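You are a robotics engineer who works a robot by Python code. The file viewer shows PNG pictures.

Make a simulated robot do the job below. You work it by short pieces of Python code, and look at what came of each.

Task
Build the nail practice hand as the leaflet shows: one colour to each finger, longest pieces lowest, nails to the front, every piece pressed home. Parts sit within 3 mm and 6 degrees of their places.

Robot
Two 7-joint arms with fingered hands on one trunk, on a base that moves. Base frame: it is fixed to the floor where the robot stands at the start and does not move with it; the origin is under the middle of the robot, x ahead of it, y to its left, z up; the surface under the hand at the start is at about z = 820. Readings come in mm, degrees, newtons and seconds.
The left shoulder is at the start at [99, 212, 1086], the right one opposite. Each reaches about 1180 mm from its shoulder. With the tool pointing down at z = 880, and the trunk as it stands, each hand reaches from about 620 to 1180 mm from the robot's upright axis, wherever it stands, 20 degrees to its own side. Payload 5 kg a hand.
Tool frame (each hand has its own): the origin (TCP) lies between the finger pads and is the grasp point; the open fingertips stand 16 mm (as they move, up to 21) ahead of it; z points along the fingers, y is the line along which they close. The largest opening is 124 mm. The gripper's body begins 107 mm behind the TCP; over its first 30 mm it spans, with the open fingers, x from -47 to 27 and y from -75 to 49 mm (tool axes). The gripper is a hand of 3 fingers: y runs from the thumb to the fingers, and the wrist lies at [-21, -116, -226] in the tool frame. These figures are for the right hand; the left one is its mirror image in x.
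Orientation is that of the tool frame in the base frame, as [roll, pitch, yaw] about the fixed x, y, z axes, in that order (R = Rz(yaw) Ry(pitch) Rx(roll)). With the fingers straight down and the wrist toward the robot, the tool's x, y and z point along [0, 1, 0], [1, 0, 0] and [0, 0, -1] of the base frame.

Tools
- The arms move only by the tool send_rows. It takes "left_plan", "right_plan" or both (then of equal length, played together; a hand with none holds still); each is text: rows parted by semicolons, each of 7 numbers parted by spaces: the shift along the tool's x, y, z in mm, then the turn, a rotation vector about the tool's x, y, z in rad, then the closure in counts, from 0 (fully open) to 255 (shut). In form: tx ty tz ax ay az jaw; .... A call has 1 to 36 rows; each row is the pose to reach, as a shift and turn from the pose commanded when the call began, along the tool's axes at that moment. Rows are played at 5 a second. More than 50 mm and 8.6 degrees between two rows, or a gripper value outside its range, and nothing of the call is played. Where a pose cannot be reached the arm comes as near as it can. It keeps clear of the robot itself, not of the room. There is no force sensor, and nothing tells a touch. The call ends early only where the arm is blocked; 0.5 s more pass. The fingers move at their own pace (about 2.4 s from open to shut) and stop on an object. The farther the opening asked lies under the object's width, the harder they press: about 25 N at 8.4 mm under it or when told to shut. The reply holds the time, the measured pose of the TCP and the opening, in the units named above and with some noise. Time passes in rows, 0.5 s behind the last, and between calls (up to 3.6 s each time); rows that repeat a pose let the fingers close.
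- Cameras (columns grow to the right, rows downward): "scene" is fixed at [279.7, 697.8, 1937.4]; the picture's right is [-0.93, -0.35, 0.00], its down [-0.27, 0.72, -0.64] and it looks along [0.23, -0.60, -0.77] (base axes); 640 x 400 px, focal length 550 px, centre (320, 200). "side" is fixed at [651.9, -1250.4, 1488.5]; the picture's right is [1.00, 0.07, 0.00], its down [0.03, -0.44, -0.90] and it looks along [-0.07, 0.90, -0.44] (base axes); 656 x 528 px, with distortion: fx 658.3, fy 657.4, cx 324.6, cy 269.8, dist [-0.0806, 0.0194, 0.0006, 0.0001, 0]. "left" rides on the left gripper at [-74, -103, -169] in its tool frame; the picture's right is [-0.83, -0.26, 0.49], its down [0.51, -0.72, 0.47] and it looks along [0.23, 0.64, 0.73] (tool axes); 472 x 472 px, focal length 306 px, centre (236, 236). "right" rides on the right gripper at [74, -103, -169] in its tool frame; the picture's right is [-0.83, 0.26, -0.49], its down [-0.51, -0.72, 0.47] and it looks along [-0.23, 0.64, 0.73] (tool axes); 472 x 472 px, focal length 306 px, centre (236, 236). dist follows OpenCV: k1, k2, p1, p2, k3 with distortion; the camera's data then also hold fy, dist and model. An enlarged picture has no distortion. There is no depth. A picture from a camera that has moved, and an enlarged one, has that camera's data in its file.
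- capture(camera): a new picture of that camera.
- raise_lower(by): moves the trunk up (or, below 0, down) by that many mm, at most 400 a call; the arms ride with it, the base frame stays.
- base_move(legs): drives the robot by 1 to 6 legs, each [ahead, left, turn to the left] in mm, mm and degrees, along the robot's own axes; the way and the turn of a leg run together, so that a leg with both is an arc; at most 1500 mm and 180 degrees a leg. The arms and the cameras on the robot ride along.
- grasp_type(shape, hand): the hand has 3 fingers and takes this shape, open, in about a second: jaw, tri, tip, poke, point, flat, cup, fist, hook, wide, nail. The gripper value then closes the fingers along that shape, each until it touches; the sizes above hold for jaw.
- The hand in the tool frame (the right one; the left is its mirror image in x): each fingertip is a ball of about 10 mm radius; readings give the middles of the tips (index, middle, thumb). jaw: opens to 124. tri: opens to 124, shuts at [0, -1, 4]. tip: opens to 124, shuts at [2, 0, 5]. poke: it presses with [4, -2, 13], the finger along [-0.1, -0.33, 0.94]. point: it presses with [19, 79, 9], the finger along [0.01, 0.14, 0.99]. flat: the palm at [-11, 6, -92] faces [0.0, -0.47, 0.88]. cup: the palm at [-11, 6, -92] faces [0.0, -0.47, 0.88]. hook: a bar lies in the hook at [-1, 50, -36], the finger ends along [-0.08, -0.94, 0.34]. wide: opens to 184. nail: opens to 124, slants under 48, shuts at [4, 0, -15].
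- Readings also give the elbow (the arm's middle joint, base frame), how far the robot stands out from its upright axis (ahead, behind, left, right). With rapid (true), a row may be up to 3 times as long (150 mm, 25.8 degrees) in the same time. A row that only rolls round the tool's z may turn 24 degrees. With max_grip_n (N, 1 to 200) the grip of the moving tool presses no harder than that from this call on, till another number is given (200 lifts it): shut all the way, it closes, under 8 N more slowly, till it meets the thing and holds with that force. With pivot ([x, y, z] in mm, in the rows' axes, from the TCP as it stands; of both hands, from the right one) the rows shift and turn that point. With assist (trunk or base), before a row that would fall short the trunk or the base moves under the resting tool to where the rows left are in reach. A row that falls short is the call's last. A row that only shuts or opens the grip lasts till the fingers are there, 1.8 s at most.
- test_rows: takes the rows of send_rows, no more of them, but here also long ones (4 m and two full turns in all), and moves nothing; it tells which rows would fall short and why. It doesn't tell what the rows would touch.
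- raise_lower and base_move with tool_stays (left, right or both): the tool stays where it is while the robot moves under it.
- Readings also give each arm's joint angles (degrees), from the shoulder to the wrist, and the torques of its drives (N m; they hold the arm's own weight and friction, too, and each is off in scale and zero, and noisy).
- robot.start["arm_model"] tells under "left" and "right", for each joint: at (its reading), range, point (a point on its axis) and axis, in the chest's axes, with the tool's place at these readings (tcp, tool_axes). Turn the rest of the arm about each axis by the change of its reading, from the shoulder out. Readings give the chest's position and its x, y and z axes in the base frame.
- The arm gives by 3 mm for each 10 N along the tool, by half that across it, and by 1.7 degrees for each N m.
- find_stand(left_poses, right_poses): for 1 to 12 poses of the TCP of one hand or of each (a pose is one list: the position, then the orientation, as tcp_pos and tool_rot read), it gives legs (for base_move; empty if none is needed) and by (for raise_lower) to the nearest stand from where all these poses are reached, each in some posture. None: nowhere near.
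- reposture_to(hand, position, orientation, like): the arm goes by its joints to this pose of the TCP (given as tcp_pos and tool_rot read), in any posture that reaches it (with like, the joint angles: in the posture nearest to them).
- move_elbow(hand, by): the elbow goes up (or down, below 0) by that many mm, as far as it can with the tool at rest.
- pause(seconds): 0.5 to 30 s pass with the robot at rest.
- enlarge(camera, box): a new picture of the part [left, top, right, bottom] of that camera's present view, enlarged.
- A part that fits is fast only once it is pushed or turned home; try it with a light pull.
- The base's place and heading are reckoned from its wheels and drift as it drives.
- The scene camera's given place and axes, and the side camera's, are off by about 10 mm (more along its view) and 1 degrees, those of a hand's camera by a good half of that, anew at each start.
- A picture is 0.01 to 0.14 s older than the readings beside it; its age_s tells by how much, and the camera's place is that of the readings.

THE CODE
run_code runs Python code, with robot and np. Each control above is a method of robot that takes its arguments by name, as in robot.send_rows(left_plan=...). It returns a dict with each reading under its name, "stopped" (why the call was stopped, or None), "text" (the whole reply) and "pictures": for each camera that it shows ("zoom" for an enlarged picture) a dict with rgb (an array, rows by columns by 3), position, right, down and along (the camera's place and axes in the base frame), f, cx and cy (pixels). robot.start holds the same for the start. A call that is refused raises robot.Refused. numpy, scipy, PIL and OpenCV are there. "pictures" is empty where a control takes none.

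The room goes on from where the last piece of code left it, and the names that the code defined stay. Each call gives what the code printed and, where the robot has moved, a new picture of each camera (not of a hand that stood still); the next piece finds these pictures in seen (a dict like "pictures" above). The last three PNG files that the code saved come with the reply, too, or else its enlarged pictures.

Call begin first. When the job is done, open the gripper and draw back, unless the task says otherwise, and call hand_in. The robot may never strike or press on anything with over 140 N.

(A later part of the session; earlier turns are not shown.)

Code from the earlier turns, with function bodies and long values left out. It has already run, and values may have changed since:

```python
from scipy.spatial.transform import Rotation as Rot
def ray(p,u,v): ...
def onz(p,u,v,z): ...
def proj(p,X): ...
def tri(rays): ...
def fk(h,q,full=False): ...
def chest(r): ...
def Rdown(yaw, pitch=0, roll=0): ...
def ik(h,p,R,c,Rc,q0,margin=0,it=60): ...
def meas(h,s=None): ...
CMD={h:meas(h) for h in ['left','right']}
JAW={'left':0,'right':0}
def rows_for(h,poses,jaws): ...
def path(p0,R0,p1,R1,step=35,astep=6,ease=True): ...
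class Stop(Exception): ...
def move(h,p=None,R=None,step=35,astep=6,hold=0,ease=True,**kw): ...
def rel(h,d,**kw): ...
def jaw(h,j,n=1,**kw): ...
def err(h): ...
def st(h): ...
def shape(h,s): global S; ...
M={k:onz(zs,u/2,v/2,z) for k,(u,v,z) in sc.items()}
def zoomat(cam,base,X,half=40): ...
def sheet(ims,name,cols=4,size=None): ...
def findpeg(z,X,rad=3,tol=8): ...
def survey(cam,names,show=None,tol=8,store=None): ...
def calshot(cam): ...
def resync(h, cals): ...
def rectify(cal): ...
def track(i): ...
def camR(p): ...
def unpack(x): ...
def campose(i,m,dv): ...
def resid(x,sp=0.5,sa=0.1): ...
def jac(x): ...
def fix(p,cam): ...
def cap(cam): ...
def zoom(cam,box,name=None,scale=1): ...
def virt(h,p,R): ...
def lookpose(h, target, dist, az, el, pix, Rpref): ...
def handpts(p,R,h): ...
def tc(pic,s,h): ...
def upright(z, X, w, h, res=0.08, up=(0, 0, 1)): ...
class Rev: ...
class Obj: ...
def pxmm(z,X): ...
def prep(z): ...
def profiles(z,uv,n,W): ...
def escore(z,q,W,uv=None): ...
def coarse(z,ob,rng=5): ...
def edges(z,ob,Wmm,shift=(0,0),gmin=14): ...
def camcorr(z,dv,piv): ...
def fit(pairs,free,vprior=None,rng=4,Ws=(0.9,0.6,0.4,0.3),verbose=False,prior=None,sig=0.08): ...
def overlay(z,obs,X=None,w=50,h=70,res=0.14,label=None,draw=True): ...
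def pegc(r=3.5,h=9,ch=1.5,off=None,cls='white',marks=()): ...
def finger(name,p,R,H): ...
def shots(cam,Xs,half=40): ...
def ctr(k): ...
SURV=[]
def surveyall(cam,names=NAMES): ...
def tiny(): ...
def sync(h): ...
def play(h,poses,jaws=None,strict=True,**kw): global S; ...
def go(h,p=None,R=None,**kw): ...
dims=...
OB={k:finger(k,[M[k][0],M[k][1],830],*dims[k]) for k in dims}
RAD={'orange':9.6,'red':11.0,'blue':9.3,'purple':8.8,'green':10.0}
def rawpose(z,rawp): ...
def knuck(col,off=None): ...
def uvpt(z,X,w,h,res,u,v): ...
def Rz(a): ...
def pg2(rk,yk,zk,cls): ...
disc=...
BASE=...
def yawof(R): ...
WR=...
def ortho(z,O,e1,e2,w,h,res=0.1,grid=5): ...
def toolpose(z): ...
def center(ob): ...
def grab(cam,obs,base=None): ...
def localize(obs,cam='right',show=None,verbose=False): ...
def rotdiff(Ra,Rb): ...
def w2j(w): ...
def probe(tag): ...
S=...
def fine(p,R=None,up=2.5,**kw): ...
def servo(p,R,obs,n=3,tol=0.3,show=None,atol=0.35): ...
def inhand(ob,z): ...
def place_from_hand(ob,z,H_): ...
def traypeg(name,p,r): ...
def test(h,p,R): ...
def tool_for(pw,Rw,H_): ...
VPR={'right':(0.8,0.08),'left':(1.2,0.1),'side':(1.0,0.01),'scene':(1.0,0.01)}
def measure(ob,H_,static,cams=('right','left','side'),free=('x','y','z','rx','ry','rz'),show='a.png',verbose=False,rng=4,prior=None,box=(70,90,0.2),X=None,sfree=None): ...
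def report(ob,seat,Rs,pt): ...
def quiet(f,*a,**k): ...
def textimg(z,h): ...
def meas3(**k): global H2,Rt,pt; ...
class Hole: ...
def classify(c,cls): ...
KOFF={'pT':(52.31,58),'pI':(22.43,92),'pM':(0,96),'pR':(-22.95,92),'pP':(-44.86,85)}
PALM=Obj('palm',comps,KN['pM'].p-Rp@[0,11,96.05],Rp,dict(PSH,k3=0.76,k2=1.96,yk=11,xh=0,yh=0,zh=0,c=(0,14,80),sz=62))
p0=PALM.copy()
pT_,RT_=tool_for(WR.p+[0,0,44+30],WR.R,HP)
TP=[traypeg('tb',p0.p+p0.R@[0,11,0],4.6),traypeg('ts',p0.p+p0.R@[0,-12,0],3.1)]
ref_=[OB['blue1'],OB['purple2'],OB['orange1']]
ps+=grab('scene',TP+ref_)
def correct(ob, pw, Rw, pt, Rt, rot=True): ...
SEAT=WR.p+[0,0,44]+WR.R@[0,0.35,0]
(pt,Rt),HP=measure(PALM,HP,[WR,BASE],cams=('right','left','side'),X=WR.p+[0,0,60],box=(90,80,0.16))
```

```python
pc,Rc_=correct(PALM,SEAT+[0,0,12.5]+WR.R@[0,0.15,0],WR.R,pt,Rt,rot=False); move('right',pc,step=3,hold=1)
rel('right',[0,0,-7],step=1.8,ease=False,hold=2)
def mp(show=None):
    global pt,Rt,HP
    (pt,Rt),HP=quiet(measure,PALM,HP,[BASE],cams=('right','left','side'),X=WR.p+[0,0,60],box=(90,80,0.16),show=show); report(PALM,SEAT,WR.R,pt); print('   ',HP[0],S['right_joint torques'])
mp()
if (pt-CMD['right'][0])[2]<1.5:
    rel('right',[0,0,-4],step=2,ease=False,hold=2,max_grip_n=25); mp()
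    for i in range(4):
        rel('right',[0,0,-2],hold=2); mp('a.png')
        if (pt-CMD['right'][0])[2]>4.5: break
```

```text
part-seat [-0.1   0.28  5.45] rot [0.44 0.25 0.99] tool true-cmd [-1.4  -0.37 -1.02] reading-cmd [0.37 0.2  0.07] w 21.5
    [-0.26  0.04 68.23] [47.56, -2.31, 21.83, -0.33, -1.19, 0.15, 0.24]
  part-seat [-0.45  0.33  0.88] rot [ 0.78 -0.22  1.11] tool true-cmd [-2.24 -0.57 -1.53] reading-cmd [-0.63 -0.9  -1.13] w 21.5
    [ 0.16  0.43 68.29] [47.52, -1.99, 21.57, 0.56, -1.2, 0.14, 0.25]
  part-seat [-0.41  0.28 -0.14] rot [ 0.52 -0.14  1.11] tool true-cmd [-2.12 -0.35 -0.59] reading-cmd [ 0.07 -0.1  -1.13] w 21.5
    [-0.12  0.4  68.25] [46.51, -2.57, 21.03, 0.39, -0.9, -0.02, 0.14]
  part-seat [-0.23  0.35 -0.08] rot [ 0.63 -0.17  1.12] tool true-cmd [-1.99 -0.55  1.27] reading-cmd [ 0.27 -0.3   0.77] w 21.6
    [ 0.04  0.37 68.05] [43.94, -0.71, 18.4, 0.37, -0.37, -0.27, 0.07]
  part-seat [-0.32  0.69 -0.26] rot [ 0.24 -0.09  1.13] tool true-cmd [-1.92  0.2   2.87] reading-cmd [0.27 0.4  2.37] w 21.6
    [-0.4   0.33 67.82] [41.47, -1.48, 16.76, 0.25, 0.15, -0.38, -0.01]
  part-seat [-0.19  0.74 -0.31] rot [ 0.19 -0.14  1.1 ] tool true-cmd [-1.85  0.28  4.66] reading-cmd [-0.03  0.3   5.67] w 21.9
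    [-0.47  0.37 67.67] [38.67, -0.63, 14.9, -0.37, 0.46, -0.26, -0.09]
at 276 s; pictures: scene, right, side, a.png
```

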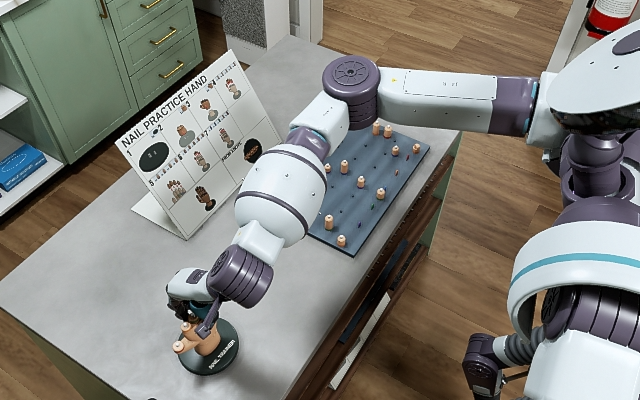

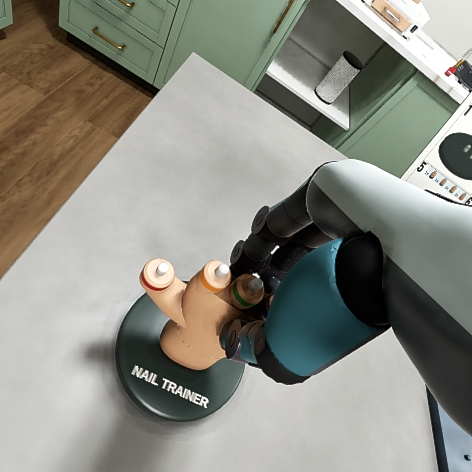

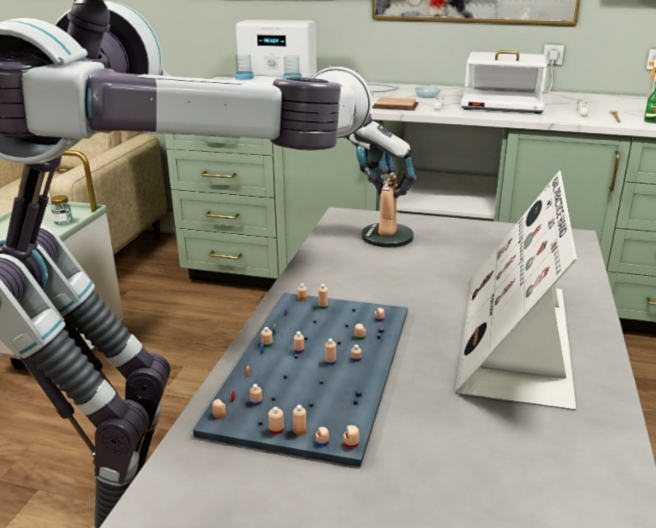

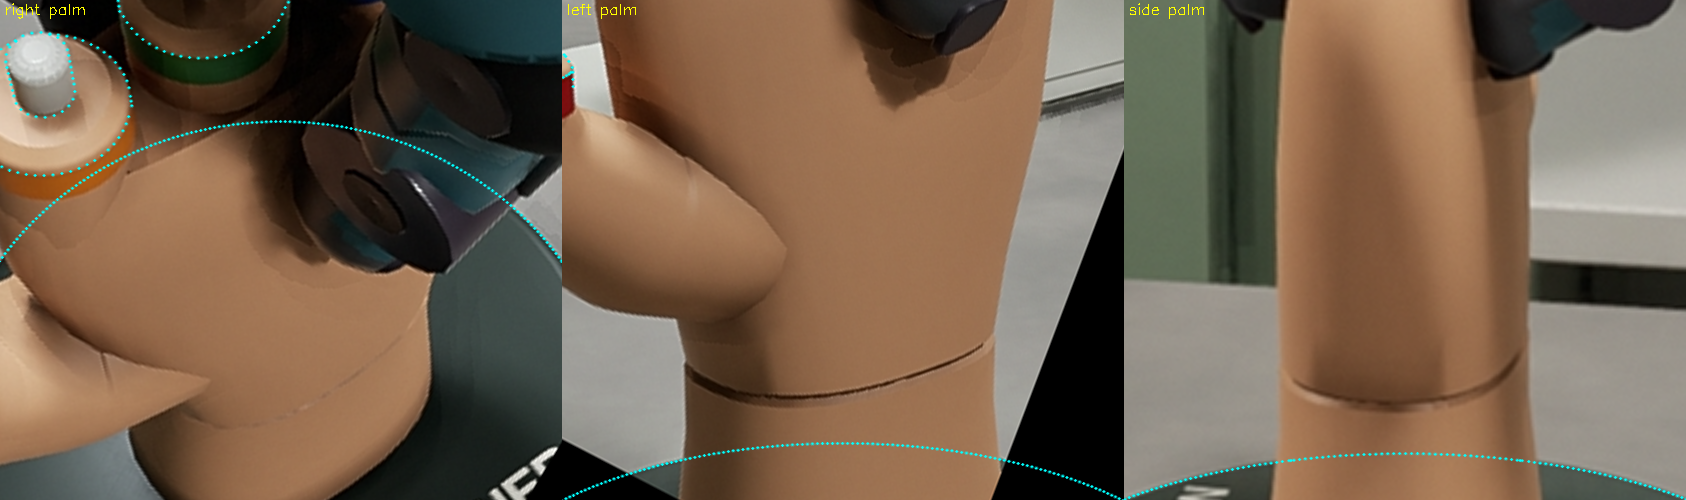

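```python
rel('right',[0,0,7.3],step=2,ease=False,hold=2); mp()
rel('right',[0,0,-1.5],hold=1)
jaw('right',w2j(50),3); rel('right',[0,0,75],step=15,hold=1); go('right',[670,190,1090],Rdown(15),hold=3); st('right')
LOBS=lookpose('left',np.array([693,280,1000.]),320,128,14,(370,200),Rdown(-45,-25,0)); print(handpts(*LOBS,'left')); print(test('left',*LOBS))
go('left',*LOBS,hold=3); st('left')
ps=[]
for cam in ['right','left','side','scene']: ps+=grab(cam,[PALM,BASE])
res=fit(ps,{'palm':['x','y','z','rz','rx','ry']},{z['view']:VPR[z['cam']] for z,_ in ps},rng=4,verbose=True); print(res['dv'])
print(WR.R.T@(PALM.p-SEAT),rotdiff(PALM.R,WR.R))
sheet([overlay(z,PALM,center(PALM),130,100,0.3) for z,o_ in ps if o_ is PALM],'a.png')
```

```text
part-seat [0.07 0.46 0.02] rot [0.46 0.07 0.94] tool true-cmd [-1.39 -0.29 -1.59] reading-cmd [-0.03 -0.6  -1.23] w 21.7
    [-0.08  0.1  68.39] [47.96, -2.37, 22.54, 0.17, -1.32, 0.18, 0.24]
right at [ 670.3  189.  1090.5] [-179.9, -0.1, 105.0] err [ 0.26 -0.88  0.44] [0.06 0.11 0.  ] w 50.5 tips [[12.9, 33.4, 5.2], [-11.7, 35.2, 5.2], [0.1, -35.8, 2.7]] q [118.6, 15.2, -90.8, 105.6, 58.7, -80.5, 78.7] chest [42.9, -0.2, 1286.5]
[[ 695.76  442.76 1012.57]
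 [ 648.21  483.75  978.17]
 [ 729.04  415.24 1069.67]
 [ 528.12  623.47 1118.5 ]
 [ 499.68  520.49 1086.41]
 [ 641.08  494.41 1099.56]]
every row is in reach
left fingertips at the last pose, as now bent (base frame): [[648.0, 477.0, 1072.0], [660.0, 496.0, 1070.0], [672.0, 430.0, 1055.0]]
left at [ 687.9  448.2 1024.8] [139.3, 1.7, 48.1] err [-0.64 -1.14  0.77] [-0.04  0.19 -0.27] w 0.0 tips [[-7.5, -6.0, -69.4], [14.4, -8.9, -70.0], [-26.7, 20.1, -23.4]] q [23.4, 57.6, 10.5, 100.7, 116.4, -46.6, -54.8] chest [43.2, 0.0, 1286.1]
   right palm score 0.76 n 333 / 512 rms 0.184
   right base score 0.56 n 217 / 233 rms 0.106
   left palm score 0.74 n 399 / 457 rms 0.124
   left base score 0.52 n 149 / 155 rms 0.089
   side palm score 0.61 n 296 / 363 rms 0.145
   side base score 0.79 n 218 / 262 rms 0.141
   scene palm score 0.65 n 229 / 442 rms 0.210
   scene base score 0.59 n 180 / 196 rms 0.119
{126: array([-1.48, -1.04, -0.11, -0.1 ,  0.13,  0.01]), 127: array([ 0.22,  0.48, -1.48, -0.06, -0.07,  0.02]), 128: array([ 0.1 , -1.  ,  0.16, -0.  ,  0.01,  0.  ]), 129: array([ 0.18, -0.3 , -1.56,  0.  , -0.01, -0.  ])}
[-0.01  0.62 -0.22] [0.12 0.13 0.91]
at 286 s; pictures: scene, right, left, side, a.png
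```

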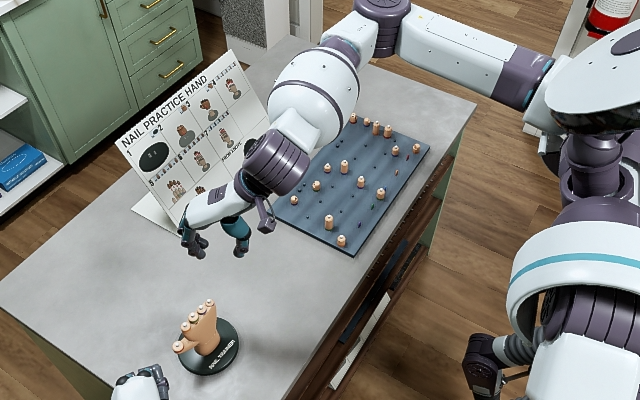

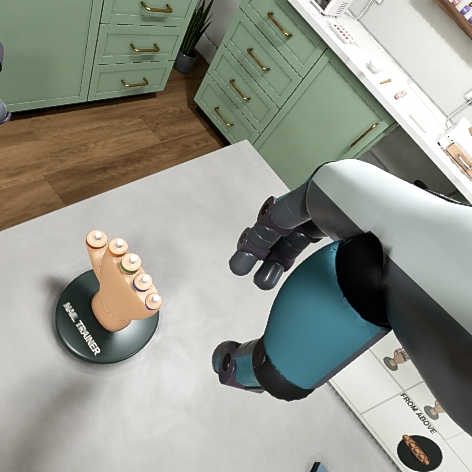

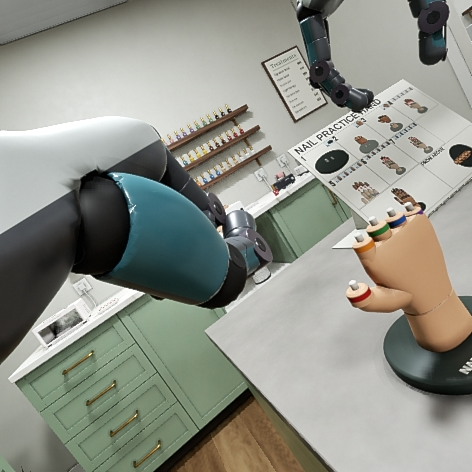

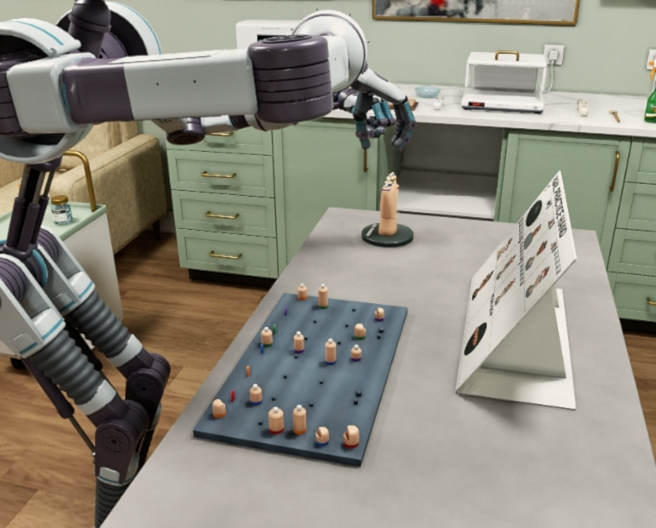

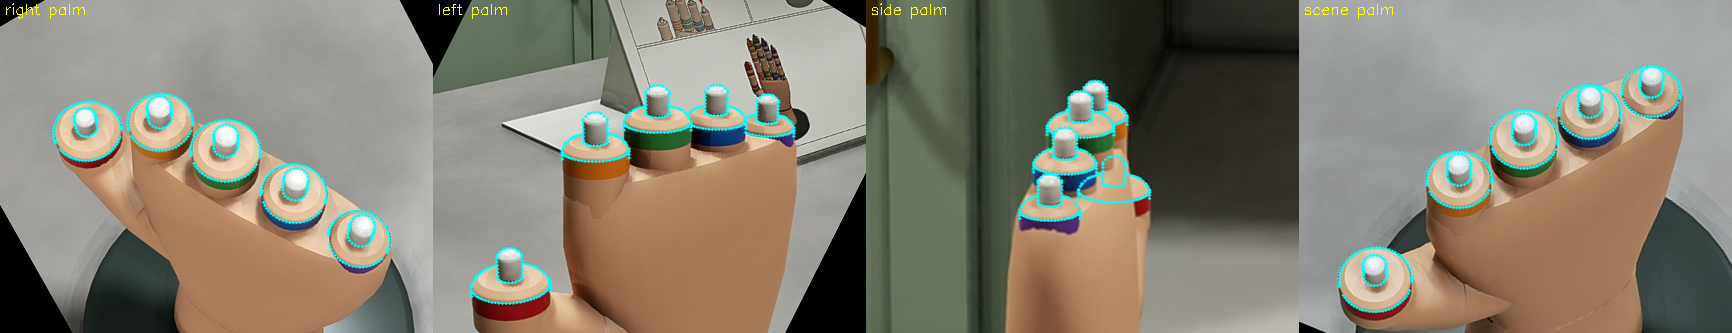

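```python
for k in dims:
    o_=OB[k]; o_.p[2]-=1; o_.sh['H']+=1; o_.sh['hb']=7; o_.sh['cb']=1.0
# rough models of tips and nails, for clearance and for locating the hand
def tipobj(name,p):
    col=name[:-1]
    body=Rev(lambda s:[(s['R']-s['cb'],0),(s['R'],s['cb']),(s['R'],s['hb']),(s['R'],s['hs'])],[col,col,'skin'],marks=[(2,col,'skin')],keep=lambda sh,X:X[:,2]<sh['hs']-0.3)
    return Obj(name,[body],p,None,dict(R=RAD[col],cb=1.0,hb=7,hs=14,H=24))
for k in ['red3','blue3','orange3','green3','purple3']: OB[k]=tipobj(k,[M[k][0]-0.8,M[k][1]+5.5,835.1])
ps=[(d[k],OB[k]) for d in SURV for k in OB if k[-1]=='3' and k in d]
res=fit(ps,{k:['x','y','z'] for k in OB if k[-1]=='3'},rng=5)
for k in OB:
    if k[-1]=='3': print(k,OB[k].p,[i['n'] for j,i in res['info'].items() if ps[j][1].name==k])
TRAY=set(OB)
NAILXY={k:M[k][:2]+[-1,5.5] for k in M if k[-1]=='N'}
def clearance(ob,yaw,open_w,zt):
    R=Rdown(yaw); c=ob.p[:2]; out=[]
    items=[(k,OB[k].p[:2],OB[k].sh['R'],OB[k].p[2]+OB[k].sh['H']+8) for k in TRAY if k!=ob.name]+[(k,v,5,855) for k,v in NAILXY.items() if k!=ob.name]
    for k,xy,r_,top in items:
        for sg in(1,-1):
            for y_,z_,rr in [(open_w/2+10,4,11.5),(open_w/2+20,-20,14),(open_w/2+30,-45,16)]:
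                if zt-z_-rr<top: out.append((round(float(np.linalg.norm(c+(R@[0,sg*y_,0])[:2]-xy)-r_-rr),1),k))
        if top>zt+20:
            for y_ in(0,15,30): out.append((round(float(np.linalg.norm(c+(R@[-14,y_,0])[:2]-xy)-r_-12),1),k))
    return min(out) if out else (99,'')
for k in dims: print(k,[(y,clearance(OB[k],y,2*OB[k].sh['R']+14,OB[k].p[2]+OB[k].sh['H']-4)[0]) for y in(-14,10,30,50,70,90)])
def near(ob,n=4):
    ks=sorted([k for k in TRAY if k!=ob.name],key=lambda k:np.linalg.norm(OB[k].p-ob.p)); return [OB[k] for k in ks]
def visible(obs,p,R,n=3):
    v=virt('right',p,R); out=[]
    for o_ in obs:
        X=center(o_)
        if (X-v['position'])@v['along']<50: continue
        u,w=proj(v,X)
        if 20<u<452 and 20<w<452 and (u<200 or w>420 or w<140): out.append(o_)
    return out[:n]
PINCH=np.array([1.0,0.0])
def approach(ob,yaw,gz,open_w,roll=0,via=True):
    Rg=Rdown(yaw,0,roll); pg_=ob.p+[0,0,gz]-Rg@[PINCH[0],PINCH[1],4.5]
    if S['right_shape']!='tip': shape('right','tip')
    jaw('right',w2j(open_w),2)
    if via:
        go('right',[max(600,pg_[0]),np.clip(pg_[1],-600,-60),1060],Rdown((yaw+yawof(CMD['right'][1])-90)/2))
        go('right',[max(580,pg_[0]),pg_[1],960],Rg)
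    go('right',[pg_[0],pg_[1],max(pg_[2]+40,905)],Rg,step=25); go('right',pg_+[0,0,30],Rg,step=12,hold=2)
    LO=[ob]+visible(near(ob),pg_+[0,0,15],Rg)
    pt,Rt=servo(pg_+[0,0,30],Rg,LO,n=1)
    move('right',CMD['right'][0]+pg_-pt,Rg@Rt.T@CMD['right'][1],step=7,hold=2)
    pt,Rt=servo(pg_,Rg,LO,n=3,tol=0.35,atol=0.6); return pt,Rt,LO
ob=OB['red1']
pt,Rt,LO=approach(ob,80,ob.sh['H']-9,36); st('right')
def peek(ob,cams=('right','side'),X=None,box=(70,80,0.16),name='a.png',extra=[]):
    X=center(ob) if X is None else X
    sheet([overlay(shots(c_,[X],max(40,int(box[1]*0.6*pxmm(cap(c_),X))))[0],[ob]+extra,X,*box) for c_ in cams],name)
peek(ob)
```

```text
red3 [ 629.08 -515.75  835.42] [57, 103, 77, 110, 0, 79, 20, 114]
blue3 [ 586.96 -515.69  835.3 ] [99, 89, 74, 0, 81, 69, 89]
orange3 [ 422.7  -461.64  835.1 ] [74, 93, 31, 103]
green3 [ 634.71 -225.07  835.05] [87, 81, 72, 75, 76, 73, 36]
purple3 [ 670.72 -158.95  835.06] [72, 82, 73, 93, 82, 79, 68]
orange1 [(-14, -15.7), (10, -19.0), (30, -6.7), (50, 4.5), (70, 13.4), (90, 14.8)]
red1 [(-14, -13.9), (10, -17.0), (30, -4.8), (50, 6.1), (70, 15.4), (90, 23.7)]
blue2 [(-14, -2.2), (10, 4.2), (30, 2.6), (50, 5.9), (70, 16.1), (90, 25.0)]
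purple2 [(-14, -1.6), (10, -20.5), (30, -14.2), (50, 1.4), (70, 14.6), (90, 12.3)]
blue1 [(-14, 6.1), (10, -0.7), (30, 0.8), (50, 7.7), (70, 16.6), (90, 25.6)]
purple1 [(-14, 3.6), (10, 11.2), (30, 22.1), (50, 30.3), (70, 31.7), (90, 33.6)]
green2 [(-14, 3.6), (10, 10.1), (30, 2.7), (50, -5.0), (70, -11.2), (90, -8.3)]
green1 [(-14, 12.5), (10, 22.0), (30, 31.3), (50, 40.4), (70, 34.0), (90, 24.6)]
orange2 [(-14, -3.1), (10, 6.8), (30, 16.8), (50, 20.7), (70, 21.5), (90, 20.8)]
 servo err [-1.32  0.44 -0.02] [ 0.1  -0.1  -0.27]
 servo err [ 1.11  0.15 -0.88] [ 0.08 -0.    0.25]
 servo err [ 0.08 -0.19 -0.54] [ 0.1  -0.03  0.26]
 servo err [-0.12  0.45  0.41] [ 0.09 -0.04  0.26]
right at [ 518.  -492.5  863.1] [180.0, -0.1, 169.7] err [ 0.77 -0.74 -0.03] [-0.07  0.2  -0.06] w 36.8 tips [[0.9, 27.1, 5.1], [-12.5, -3.7, -56.7], [0.1, -29.4, 3.1]] q [91.5, 87.1, -91.3, 101.8, 124.1, -56.8, -83.1] chest [42.3, -0.7, 1290.6]
at 302 s; pictures: scene, right, side, a.png
```

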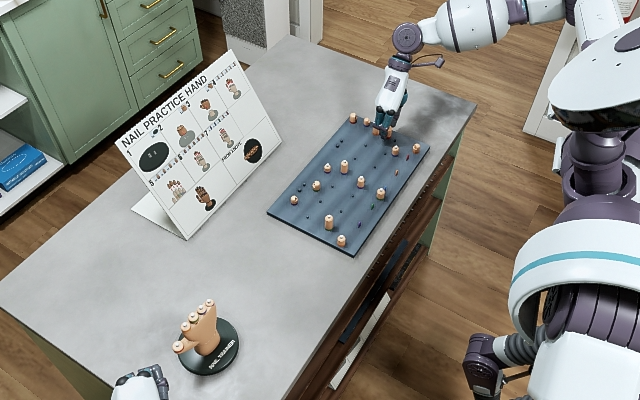

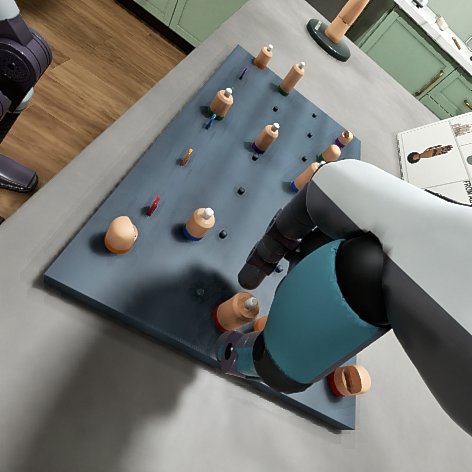

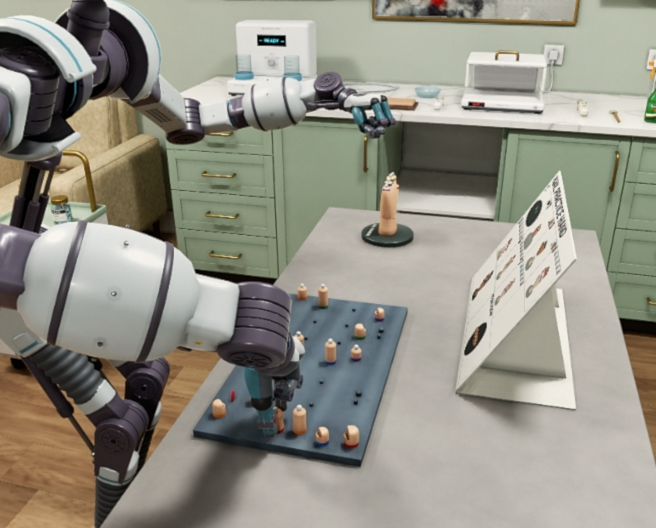

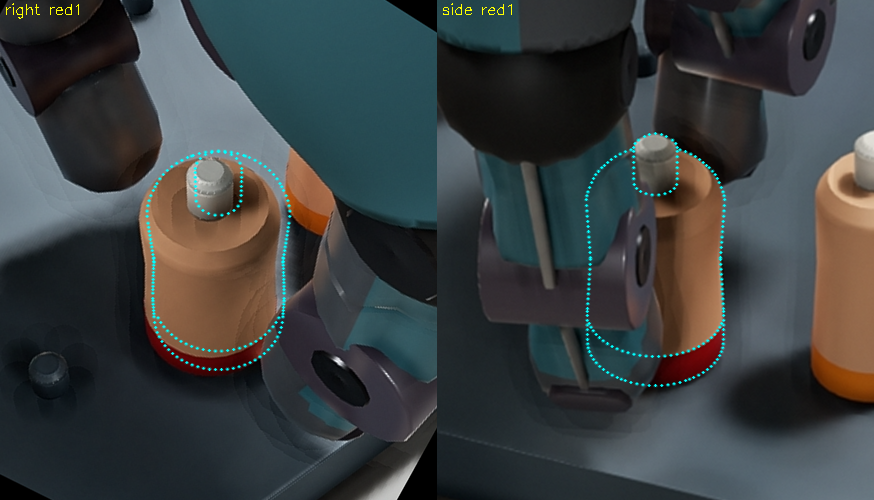

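```python
def close(D,force):
    w0_=124*(1-JAW['right']/255)
    js=[w2j(w) for w in np.arange(w0_-3.2,D-6,-3.2)]
    play('right',[CMD['right']]*len(js),js,max_grip_n=force); jaw('right',255,3,max_grip_n=force)
def showhand(H_,roll=0):
    ax=H_[1]@[0,0,1]; 
    s=(4.5-H_[0][2])/ax[2]; print('  in hand: bottom',H_[0],'axis',ax,'tilt deg (x,y)',np.degrees(ax[:2]),'at pinch height',H_[0]+s*ax,'grip height %.1f'%s)
o0=ob.copy(); HH=(Rt.T@(ob.p-pt),Rt.T@ob.R); showhand(HH)
close(22,12); st('right')
F5=('x','y','z','rx','ry')
(pt,Rt),HH=measure(ob,HH,LO[1:],cams=('right','side'),free=F5,show=None); showhand(HH); print(ob.p-o0.p)
rel('right',[0,0,12],step=3,ease=False); rel('right',[0,0,40],step=12,hold=2); st('right')
(pt,Rt),HH=measure(ob,HH,LO[1:],cams=('right','side','scene'),free=F5,box=(70,80,0.16)); showhand(HH); print(ob.p-o0.p)
```

```text
in hand: bottom [ 1.19  0.46 29.09] axis [ 0. -0. -1.] tilt deg (x,y) [ 0.02 -0.09] at pinch height [1.2  0.42 4.5 ] grip height 24.6
right at [ 517.9 -492.3  863.5] [180.0, -0.1, 169.7] err [ 0.67 -0.54  0.37] [-0.07  0.2  -0.06] w 16.8 tips [[1.6, 18.0, 5.1], [-13.3, -2.9, -70.8], [-0.8, -17.8, 3.5]] q [91.5, 87.1, -91.3, 101.8, 124.1, -56.8, -83.1] chest [42.2, -0.6, 1290.6]
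  n ri:blue2 197/198 ri:orange3 96/96 ri:green2 181/188 ri:red1 164/168 si:red1 115/127 si:blue2 50/54 si:orange3 103/106 si:green2 0/0
  sd [0.06 0.1  0.11 0.15 0.12]
  in hand: bottom [ 1.24  0.56 29.1 ] axis [ 0.    0.03 -1.  ] tilt deg (x,y) [0.   1.72] at pinch height [1.24 1.29 4.5 ] grip height 24.6
[-0.06  0.32  0.36]
right at [ 517.5 -493.5  915.8] [180.0, -0.1, 169.7] err [ 0.27 -1.74  0.67] [-0.07  0.2  -0.06] w 17.9 tips [[1.6, 18.0, 5.1], [-13.3, -2.9, -70.8], [1.3, -17.8, 3.1]] q [93.5, 89.1, -87.4, 104.0, 123.5, -61.4, -79.3] chest [42.3, -0.8, 1290.6]
  n ri:blue2 191/198 ri:orange3 91/91 ri:green2 203/207 ri:red1 161/167 si:red1 109/134 si:blue2 153/184 si:orange3 104/105 si:green2 0/0 sc:red1 36/105 sc:blue2 178/205 sc:orange3 87/97 sc:green2 179/198
  sd [0.05 0.07 0.05 0.17 0.12]
  in hand: bottom [ 1.52 -0.13 28.75] axis [ 0.01  0.06 -1.  ] tilt deg (x,y) [0.32 3.37] at pinch height [1.66 1.3  4.5 ] grip height 24.3
[ 0.49 -0.78 52.33]
at 309 s; pictures: scene, right, side, a.png
```

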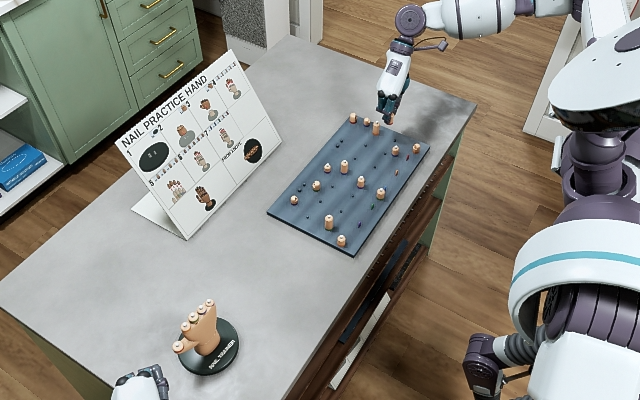

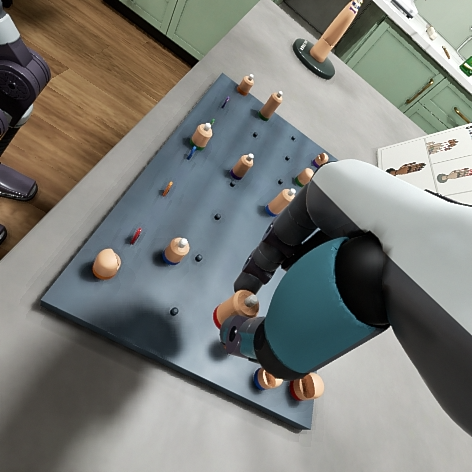

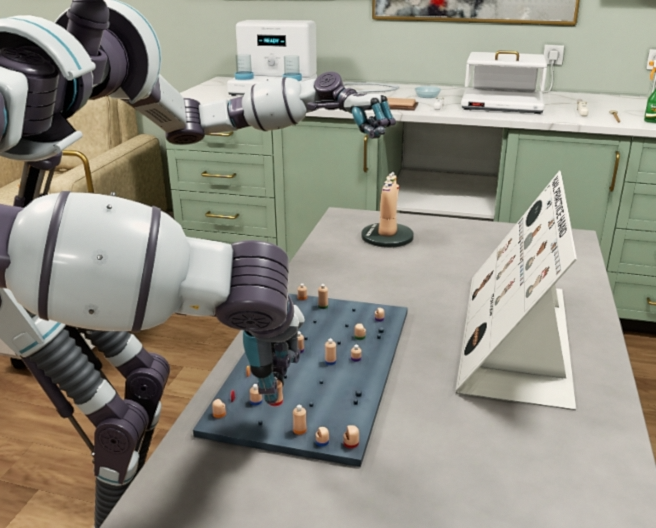

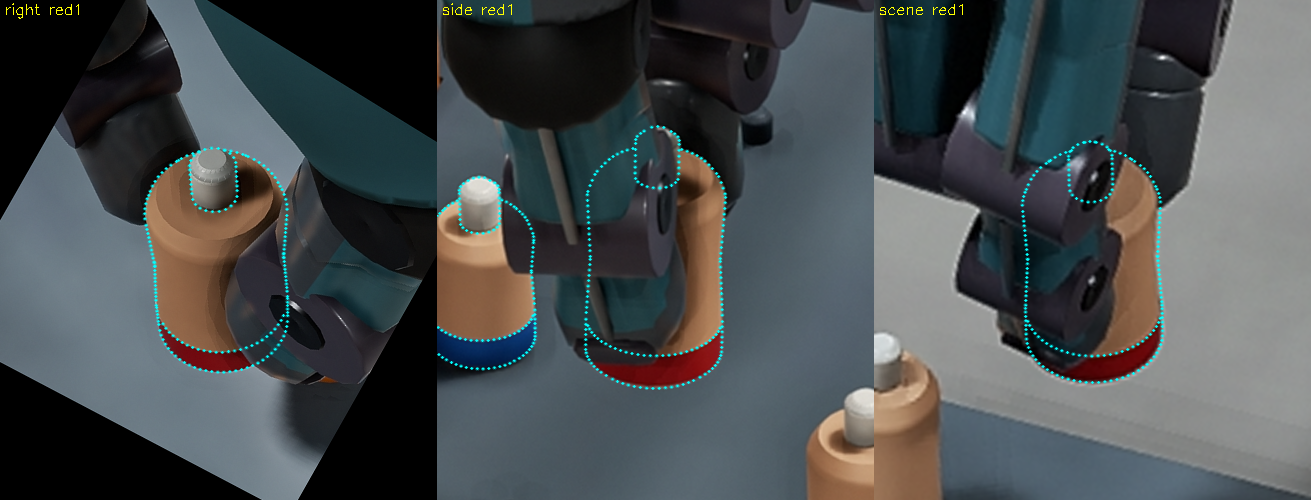

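```python
PINCH=np.array([1.3,1.3])
def minrot(a,b):
    a=np.array(a)/np.linalg.norm(a); b=np.array(b)/np.linalg.norm(b); c=np.cross(a,b); s=np.linalg.norm(c)
    return np.eye(3) if s<1e-9 else Rot.from_rotvec(c/s*np.arctan2(s,a@b)).as_matrix()
def tool_up(pw,yaw,H_,roll=0,axis=(0,0,1)):
    R=Rdown(yaw,0,roll); R=minrot(R@H_[1]@[0,0,1],axis)@R; return np.array(pw)-R@H_[0],R
KEY={'red':'pT','orange':'pI','green':'pM','blue':'pR','purple':'pP'}
PLACED=[]
def seat_of(name):
    col=name[:-1]; below=[o_ for o_ in PLACED if o_.name[:-1]==col]
    if below: b_=below[-1]; return b_.p+b_.R@[0,0,b_.sh['H']],b_.R@[0,0,1]
    y_,z_=KOFF[KEY[col]]; return PALM.p+PALM.R@[0,y_+11,z_],PALM.R@[0,0,1]
AY=yawof(PALM.R); AR=Rz(AY); print(AY)
def carry(ob,H_,hover,yaw=None,roll=0):
    yaw=AY if yaw is None else yaw
    seat,ax=seat_of(ob.name); pT_,RT_=tool_up(seat+[0,0,hover],yaw,H_,roll)
    p=CMD['right'][0]; y0=yawof(CMD['right'][1])-90; y0=(y0+180)%360-180
    if p[0]<580: go('right',[590,p[1],950],step=25)
    zt=max(1100,pT_[2]+40)
    go('right',[640,min(max(p[1],-400),-60),1060],Rdown((y0+yaw)/2,0,roll/2),step=30); go('right',[pT_[0],pT_[1]-110,zt],RT_,step=30); go('right',[pT_[0],pT_[1],zt],RT_,step=25)
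    go('right',pT_,RT_,step=15,hold=3)
def rep(ob,seat,pt):
    ax=AR.T@ob.R@[0,0,1]; d=AR.T@(ob.p-seat)
    print('  part-seat',d,'tilt',np.degrees(ax[:2]),'tool true-cmd',pt-CMD['right'][0],'w',S['right_grip_width'])
    return d
def statics(ob,n=3):
    seat,_=seat_of(ob.name)
    return [PALM]+sorted(PLACED,key=lambda o_:np.linalg.norm(center(o_)-seat))[:n]
def mh(ob,show=None,q=True,cams=('right','left','side'),box=(60,85,0.16),free=F5):
    global pt,Rt,HH
    seat,_=seat_of(ob.name); f=(lambda *a,**k:quiet(measure,*a,**k)) if q else measure
    (pt,Rt),HH=f(ob,HH,statics(ob),cams=cams,free=free,show=show,X=seat+[0,0,ob.sh['H']/2+8],box=box,rng=3)
    return rep(ob,seat,pt)
TRAY.discard('red1')
carry(ob,HH,20); st('right')
mh(ob,'a.png',q=False); showhand(HH)
```

```text
-13.257844324368158
right at [705.7 334.7 988.6] [176.6, -0.2, 77.0] err [0.19 0.09 1.38] [-0.11 -0.    0.22] w 20.5 tips [[3.1, 17.5, 3.4], [-13.3, -2.9, -70.8], [1.3, -18.1, 3.0]] q [107.8, -9.5, -93.9, 78.2, 45.9, -93.8, 101.2] chest [41.2, 0.6, 1291.1]
  n ri:palm 99/122 ri:red1 119/125 le:red1 125/141 le:palm 353/386 si:red1 71/122 si:palm 283/355
  sd [0.06 0.07 0.04 0.17 0.13]
  part-seat [-1.02 -0.42 19.77] tilt [-3.08 -0.48] tool true-cmd [-2.1  -0.28 -0.31] w 20.5
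  in hand: bottom [ 1.81  0.88 28.91] axis [-0.  0. -1.] tilt deg (x,y) [-0.11  0.16] at pinch height [1.76 0.95 4.5 ] grip height 24.4
at 323 s; pictures: scene, right, side, a.png
```

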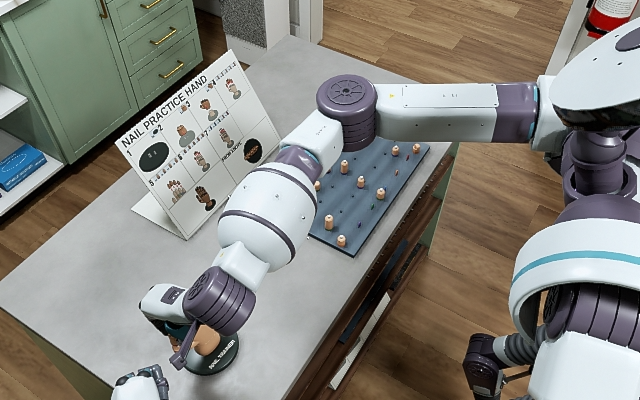

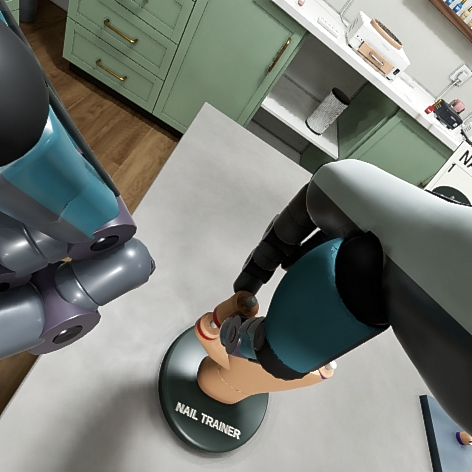

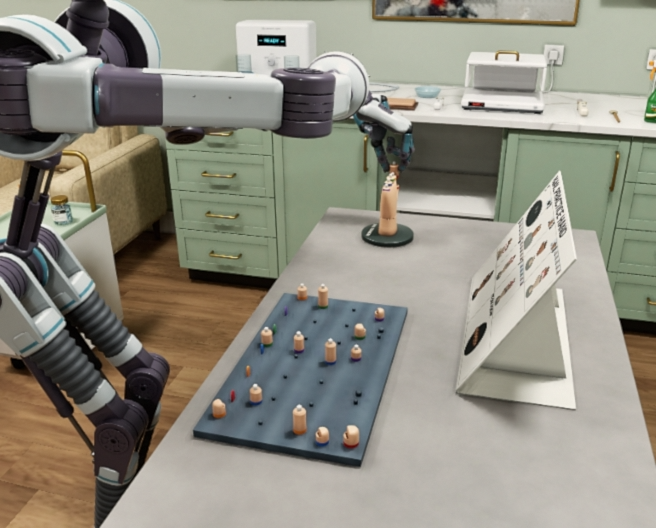

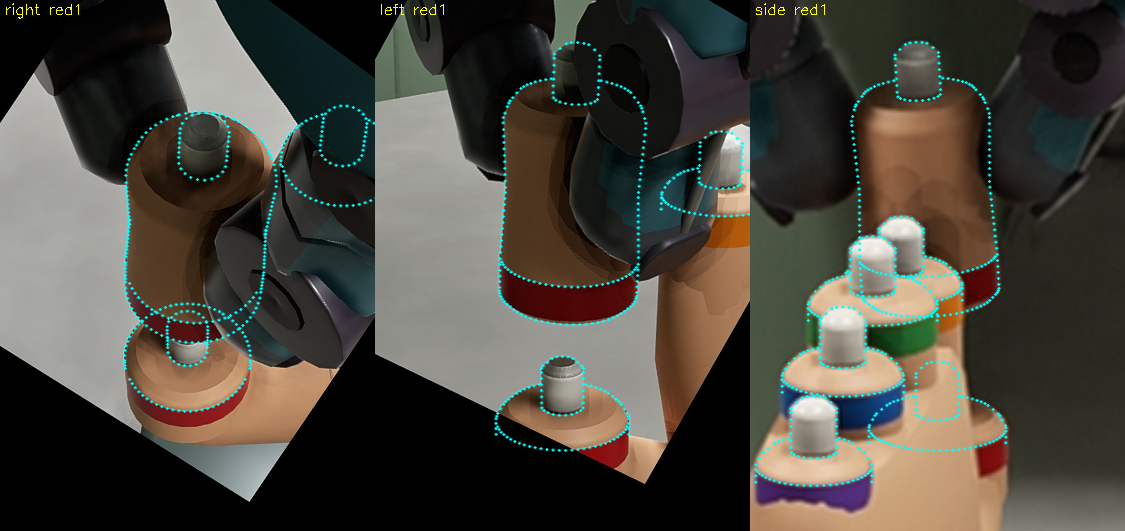

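```python
LOBS=lookpose('left',np.array([693,280,1000.]),410,126,10,(370,190),Rdown(-45,-28,0)); print(handpts(*LOBS,'left')); print(test('left',*LOBS))
go('left',*LOBS,step=20,hold=3); st('left')
def correct_up(ob,pw,axis=(0,0,1),rot=True):
    D=minrot(ob.R@[0,0,1],axis) if rot else np.eye(3); pn=np.array(pw)+D@(pt-ob.p)
    return CMD['right'][0]+(pn-pt),D@CMD['right'][1]
seat,ax=seat_of(ob.name)
move('right',*correct_up(ob,seat+[0,0,14]),step=3,astep=1.5,hold=3)
mh(ob)
move('right',*correct_up(ob,seat+[0,0,10.5],rot=False),step=4,hold=3)
mh(ob,'a.png'); showhand(HH)
```

```text
[[ 649.18  518.46 1013.82]
 [ 603.25  559.07  976.85]
 [ 680.64  492.46 1072.63]
 [ 483.12  706.39 1109.13]
 [ 453.23  602.87 1080.29]
 [ 593.73  574.46 1097.57]]
every row is in reach
left fingertips at the last pose, as now bent (base frame): [[601.0, 556.0, 1071.0], [613.0, 575.0, 1069.0], [624.0, 508.0, 1056.0]]
left at [ 642.1  525.6 1025. ] [137.1, 2.4, 47.2] err [ 0.13 -0.15  0.23] [0.11 0.27 0.04] w 0.0 tips [[-7.5, -6.0, -69.4], [14.4, -8.9, -70.0], [-26.7, 20.1, -23.4]] q [16.1, 55.1, 22.8, 95.3, 123.0, -57.0, -62.7] chest [41.4, 0.1, 1289.3]
  part-seat [-0.24  0.02 13.41] tilt [-0.22  0.12] tool true-cmd [-2.53 -0.04 -0.77] w 20.5
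  part-seat [ 0.74  0.42 10.73] tilt [-0.03  0.02] tool true-cmd [-1.74  0.26 -0.36] w 20.5
  in hand: bottom [ 1.7   0.94 29.23] axis [-0.    0.01 -1.  ] tilt deg (x,y) [-0.2   0.52] at pinch height [1.62 1.16 4.5 ] grip height 24.7
at 327 s; pictures: scene, right, left, side, a.png
```

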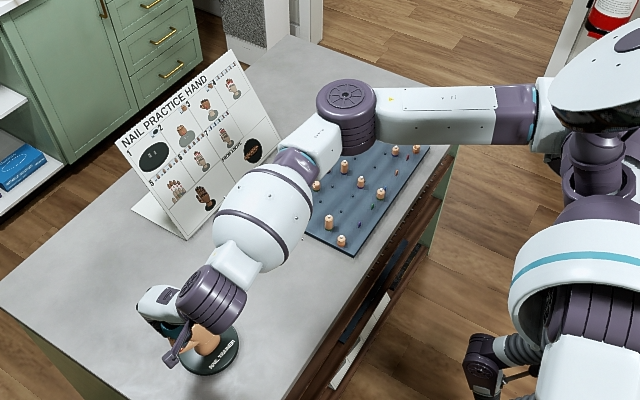

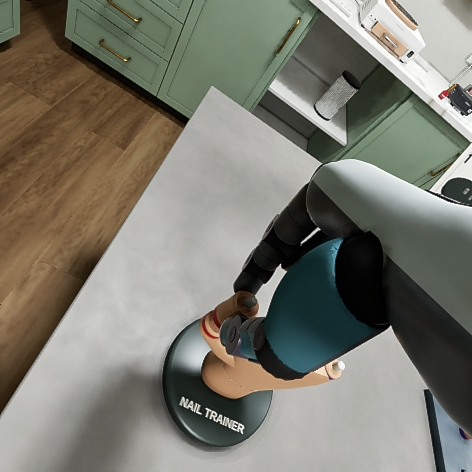

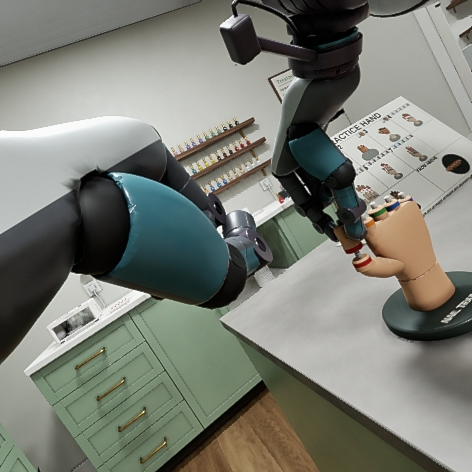

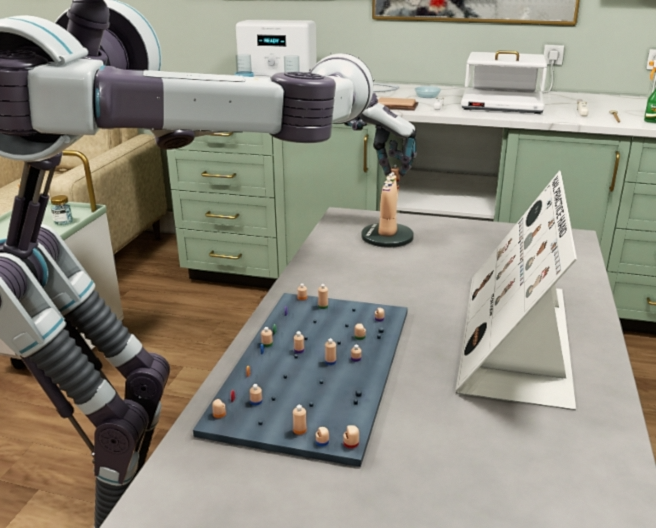

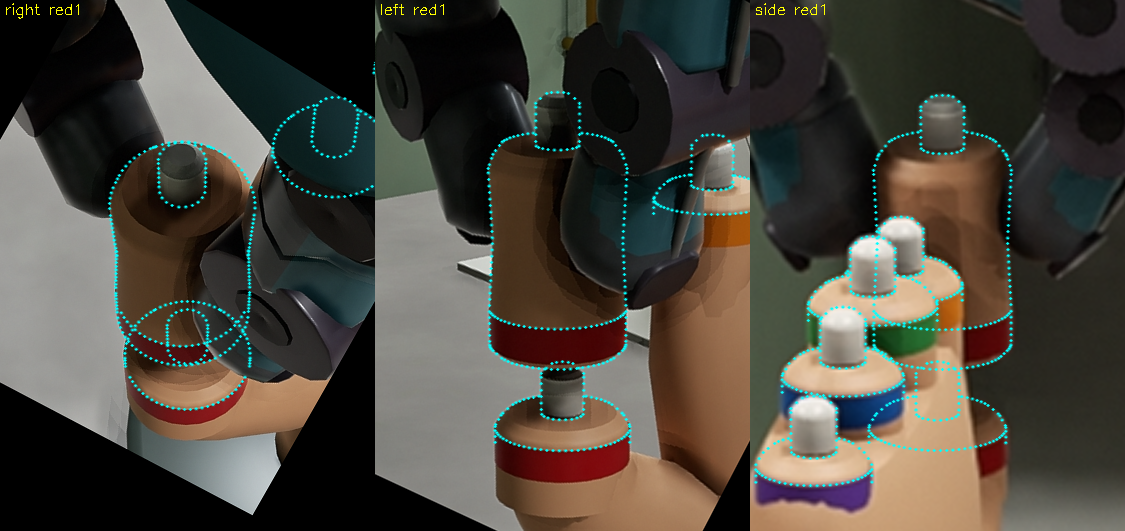

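```python
d=ob.p-seat; rel('right',[-0.7*d[0],-0.7*d[1],-6.2],step=1.6,ease=False,hold=2); z0=(pt-CMD['right'][0])[2]-6.2
d=mh(ob); print(S['right_joint torques'])
if d[2]<5.3:
    for i in range(5):
        rel('right',[0,0,-2],hold=2,max_grip_n=18); d=mh(ob,'a.png'); print('    ',HH[0],S['right_joint torques'])
        if (pt-CMD['right'][0])[2]>2.2: break
```

```text
part-seat [0.07 0.16 4.66] tilt [-0.17 -0.16] tool true-cmd [-1.97 -0.31 -0.41] w 19.9
[46.26, -3.61, 20.25, 0.94, -0.96, 0.25, 0.18]
  part-seat [-0.16 -0.12  2.4 ] tilt [0.34 0.12] tool true-cmd [-1.88 -0.35 -0.52] w 17.6
     [ 2.08  0.55 29.2 ] [45.8, -4.25, 20.23, 1.0, -0.94, 0.28, 0.24]
  part-seat [-0.04 -0.06  0.03] tilt [0.5  0.12] tool true-cmd [-1.93 -0.28 -0.76] w 17.2
     [ 2.07  0.68 29.33] [45.78, -3.97, 20.14, 0.98, -0.97, 0.28, 0.25]
  part-seat [ 0.19 -0.09  0.06] tilt [-0.14  0.09] tool true-cmd [-1.92 -0.52  0.75] w 17.2
     [ 2.2   0.8  28.82] [43.74, -3.6, 18.39, 0.91, -0.47, 0.06, 0.14]
  part-seat [ 0.25 -0.14 -0.06] tilt [-0.36  0.44] tool true-cmd [-1.73 -0.7   2.13] w 17.2
     [ 2.29  0.66 28.31] [41.49, -2.51, 17.03, 0.73, -0.07, -0.01, 0.01]
  part-seat [ 0.35 -0.26 -0.28] tilt [-0.42  0.46] tool true-cmd [-1.73 -0.92  3.73] w 17.2
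     [ 2.39  0.77 28.14] [38.77, -2.32, 14.98, 0.29, 0.53, -0.33, -0.07]
at 332 s; pictures: scene, right, side, a.png
```

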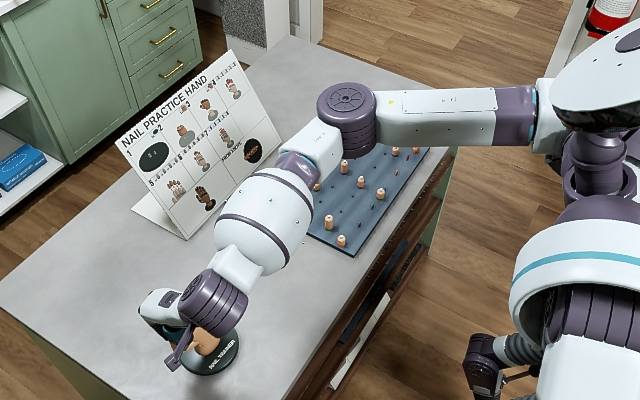

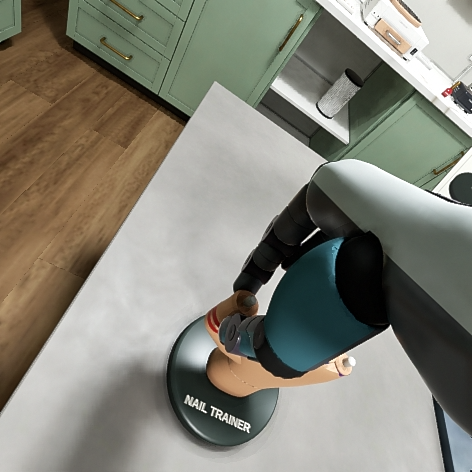

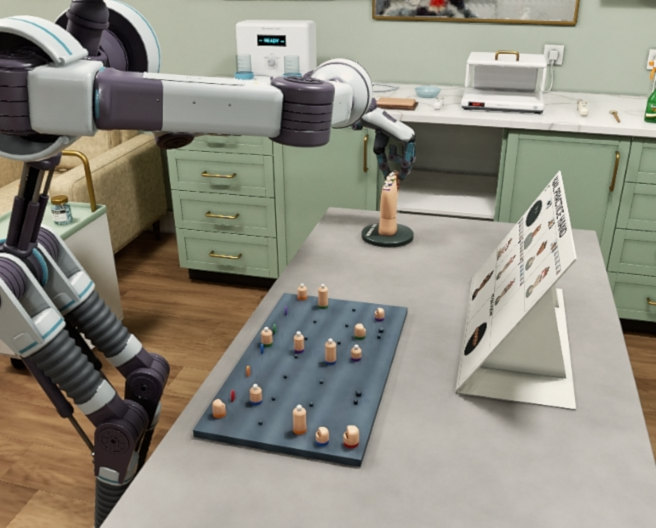

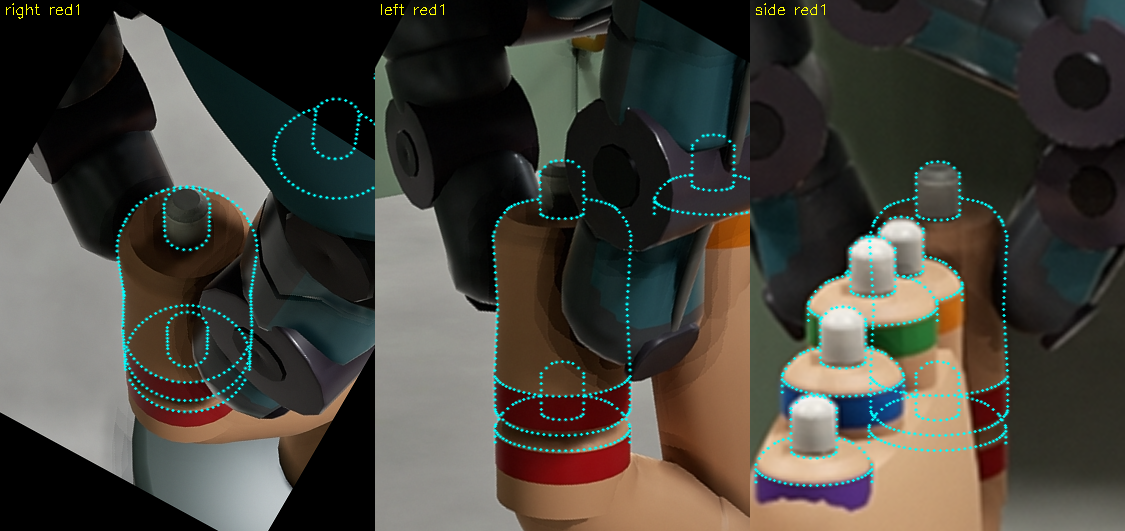

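```python
rel('right',[0,0,5.3],step=2,ease=False,hold=2); d=mh(ob); print('    ',HH[0],S['right_joint torques'])
rel('right',[0,0,1.8],hold=2); d=mh(ob); print('    ',HH[0],S['right_joint torques'])
tiny()
```

```text
part-seat [ 0.26 -0.15 -0.01] tilt [-0.14  0.11] tool true-cmd [-1.79 -0.63 -0.56] w 17.2
     [ 2.35  0.87 28.86] [43.52, -3.34, 18.83, 0.84, -0.63, 0.26, 0.18]
  part-seat [ 0.12 -0.03  0.19] tilt [ 0.06 -0.07] tool true-cmd [-1.91 -0.38 -1.48] w 17.4
     [ 2.29  0.94 29.54] [46.78, -4.07, 21.38, 1.48, -1.1, 0.44, 0.22]
at 334 s; pictures: scene, side, t.png
```

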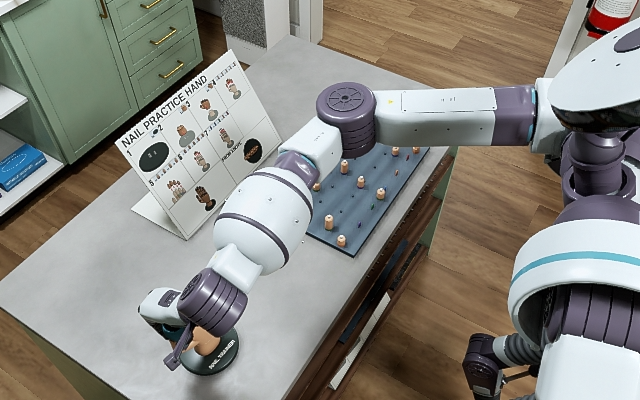

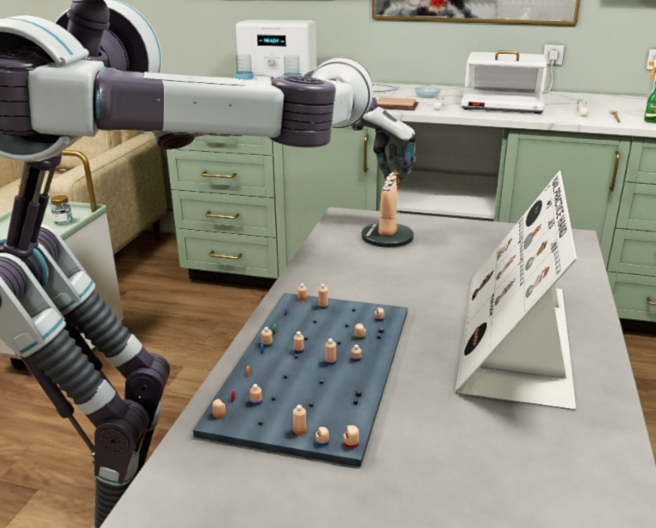

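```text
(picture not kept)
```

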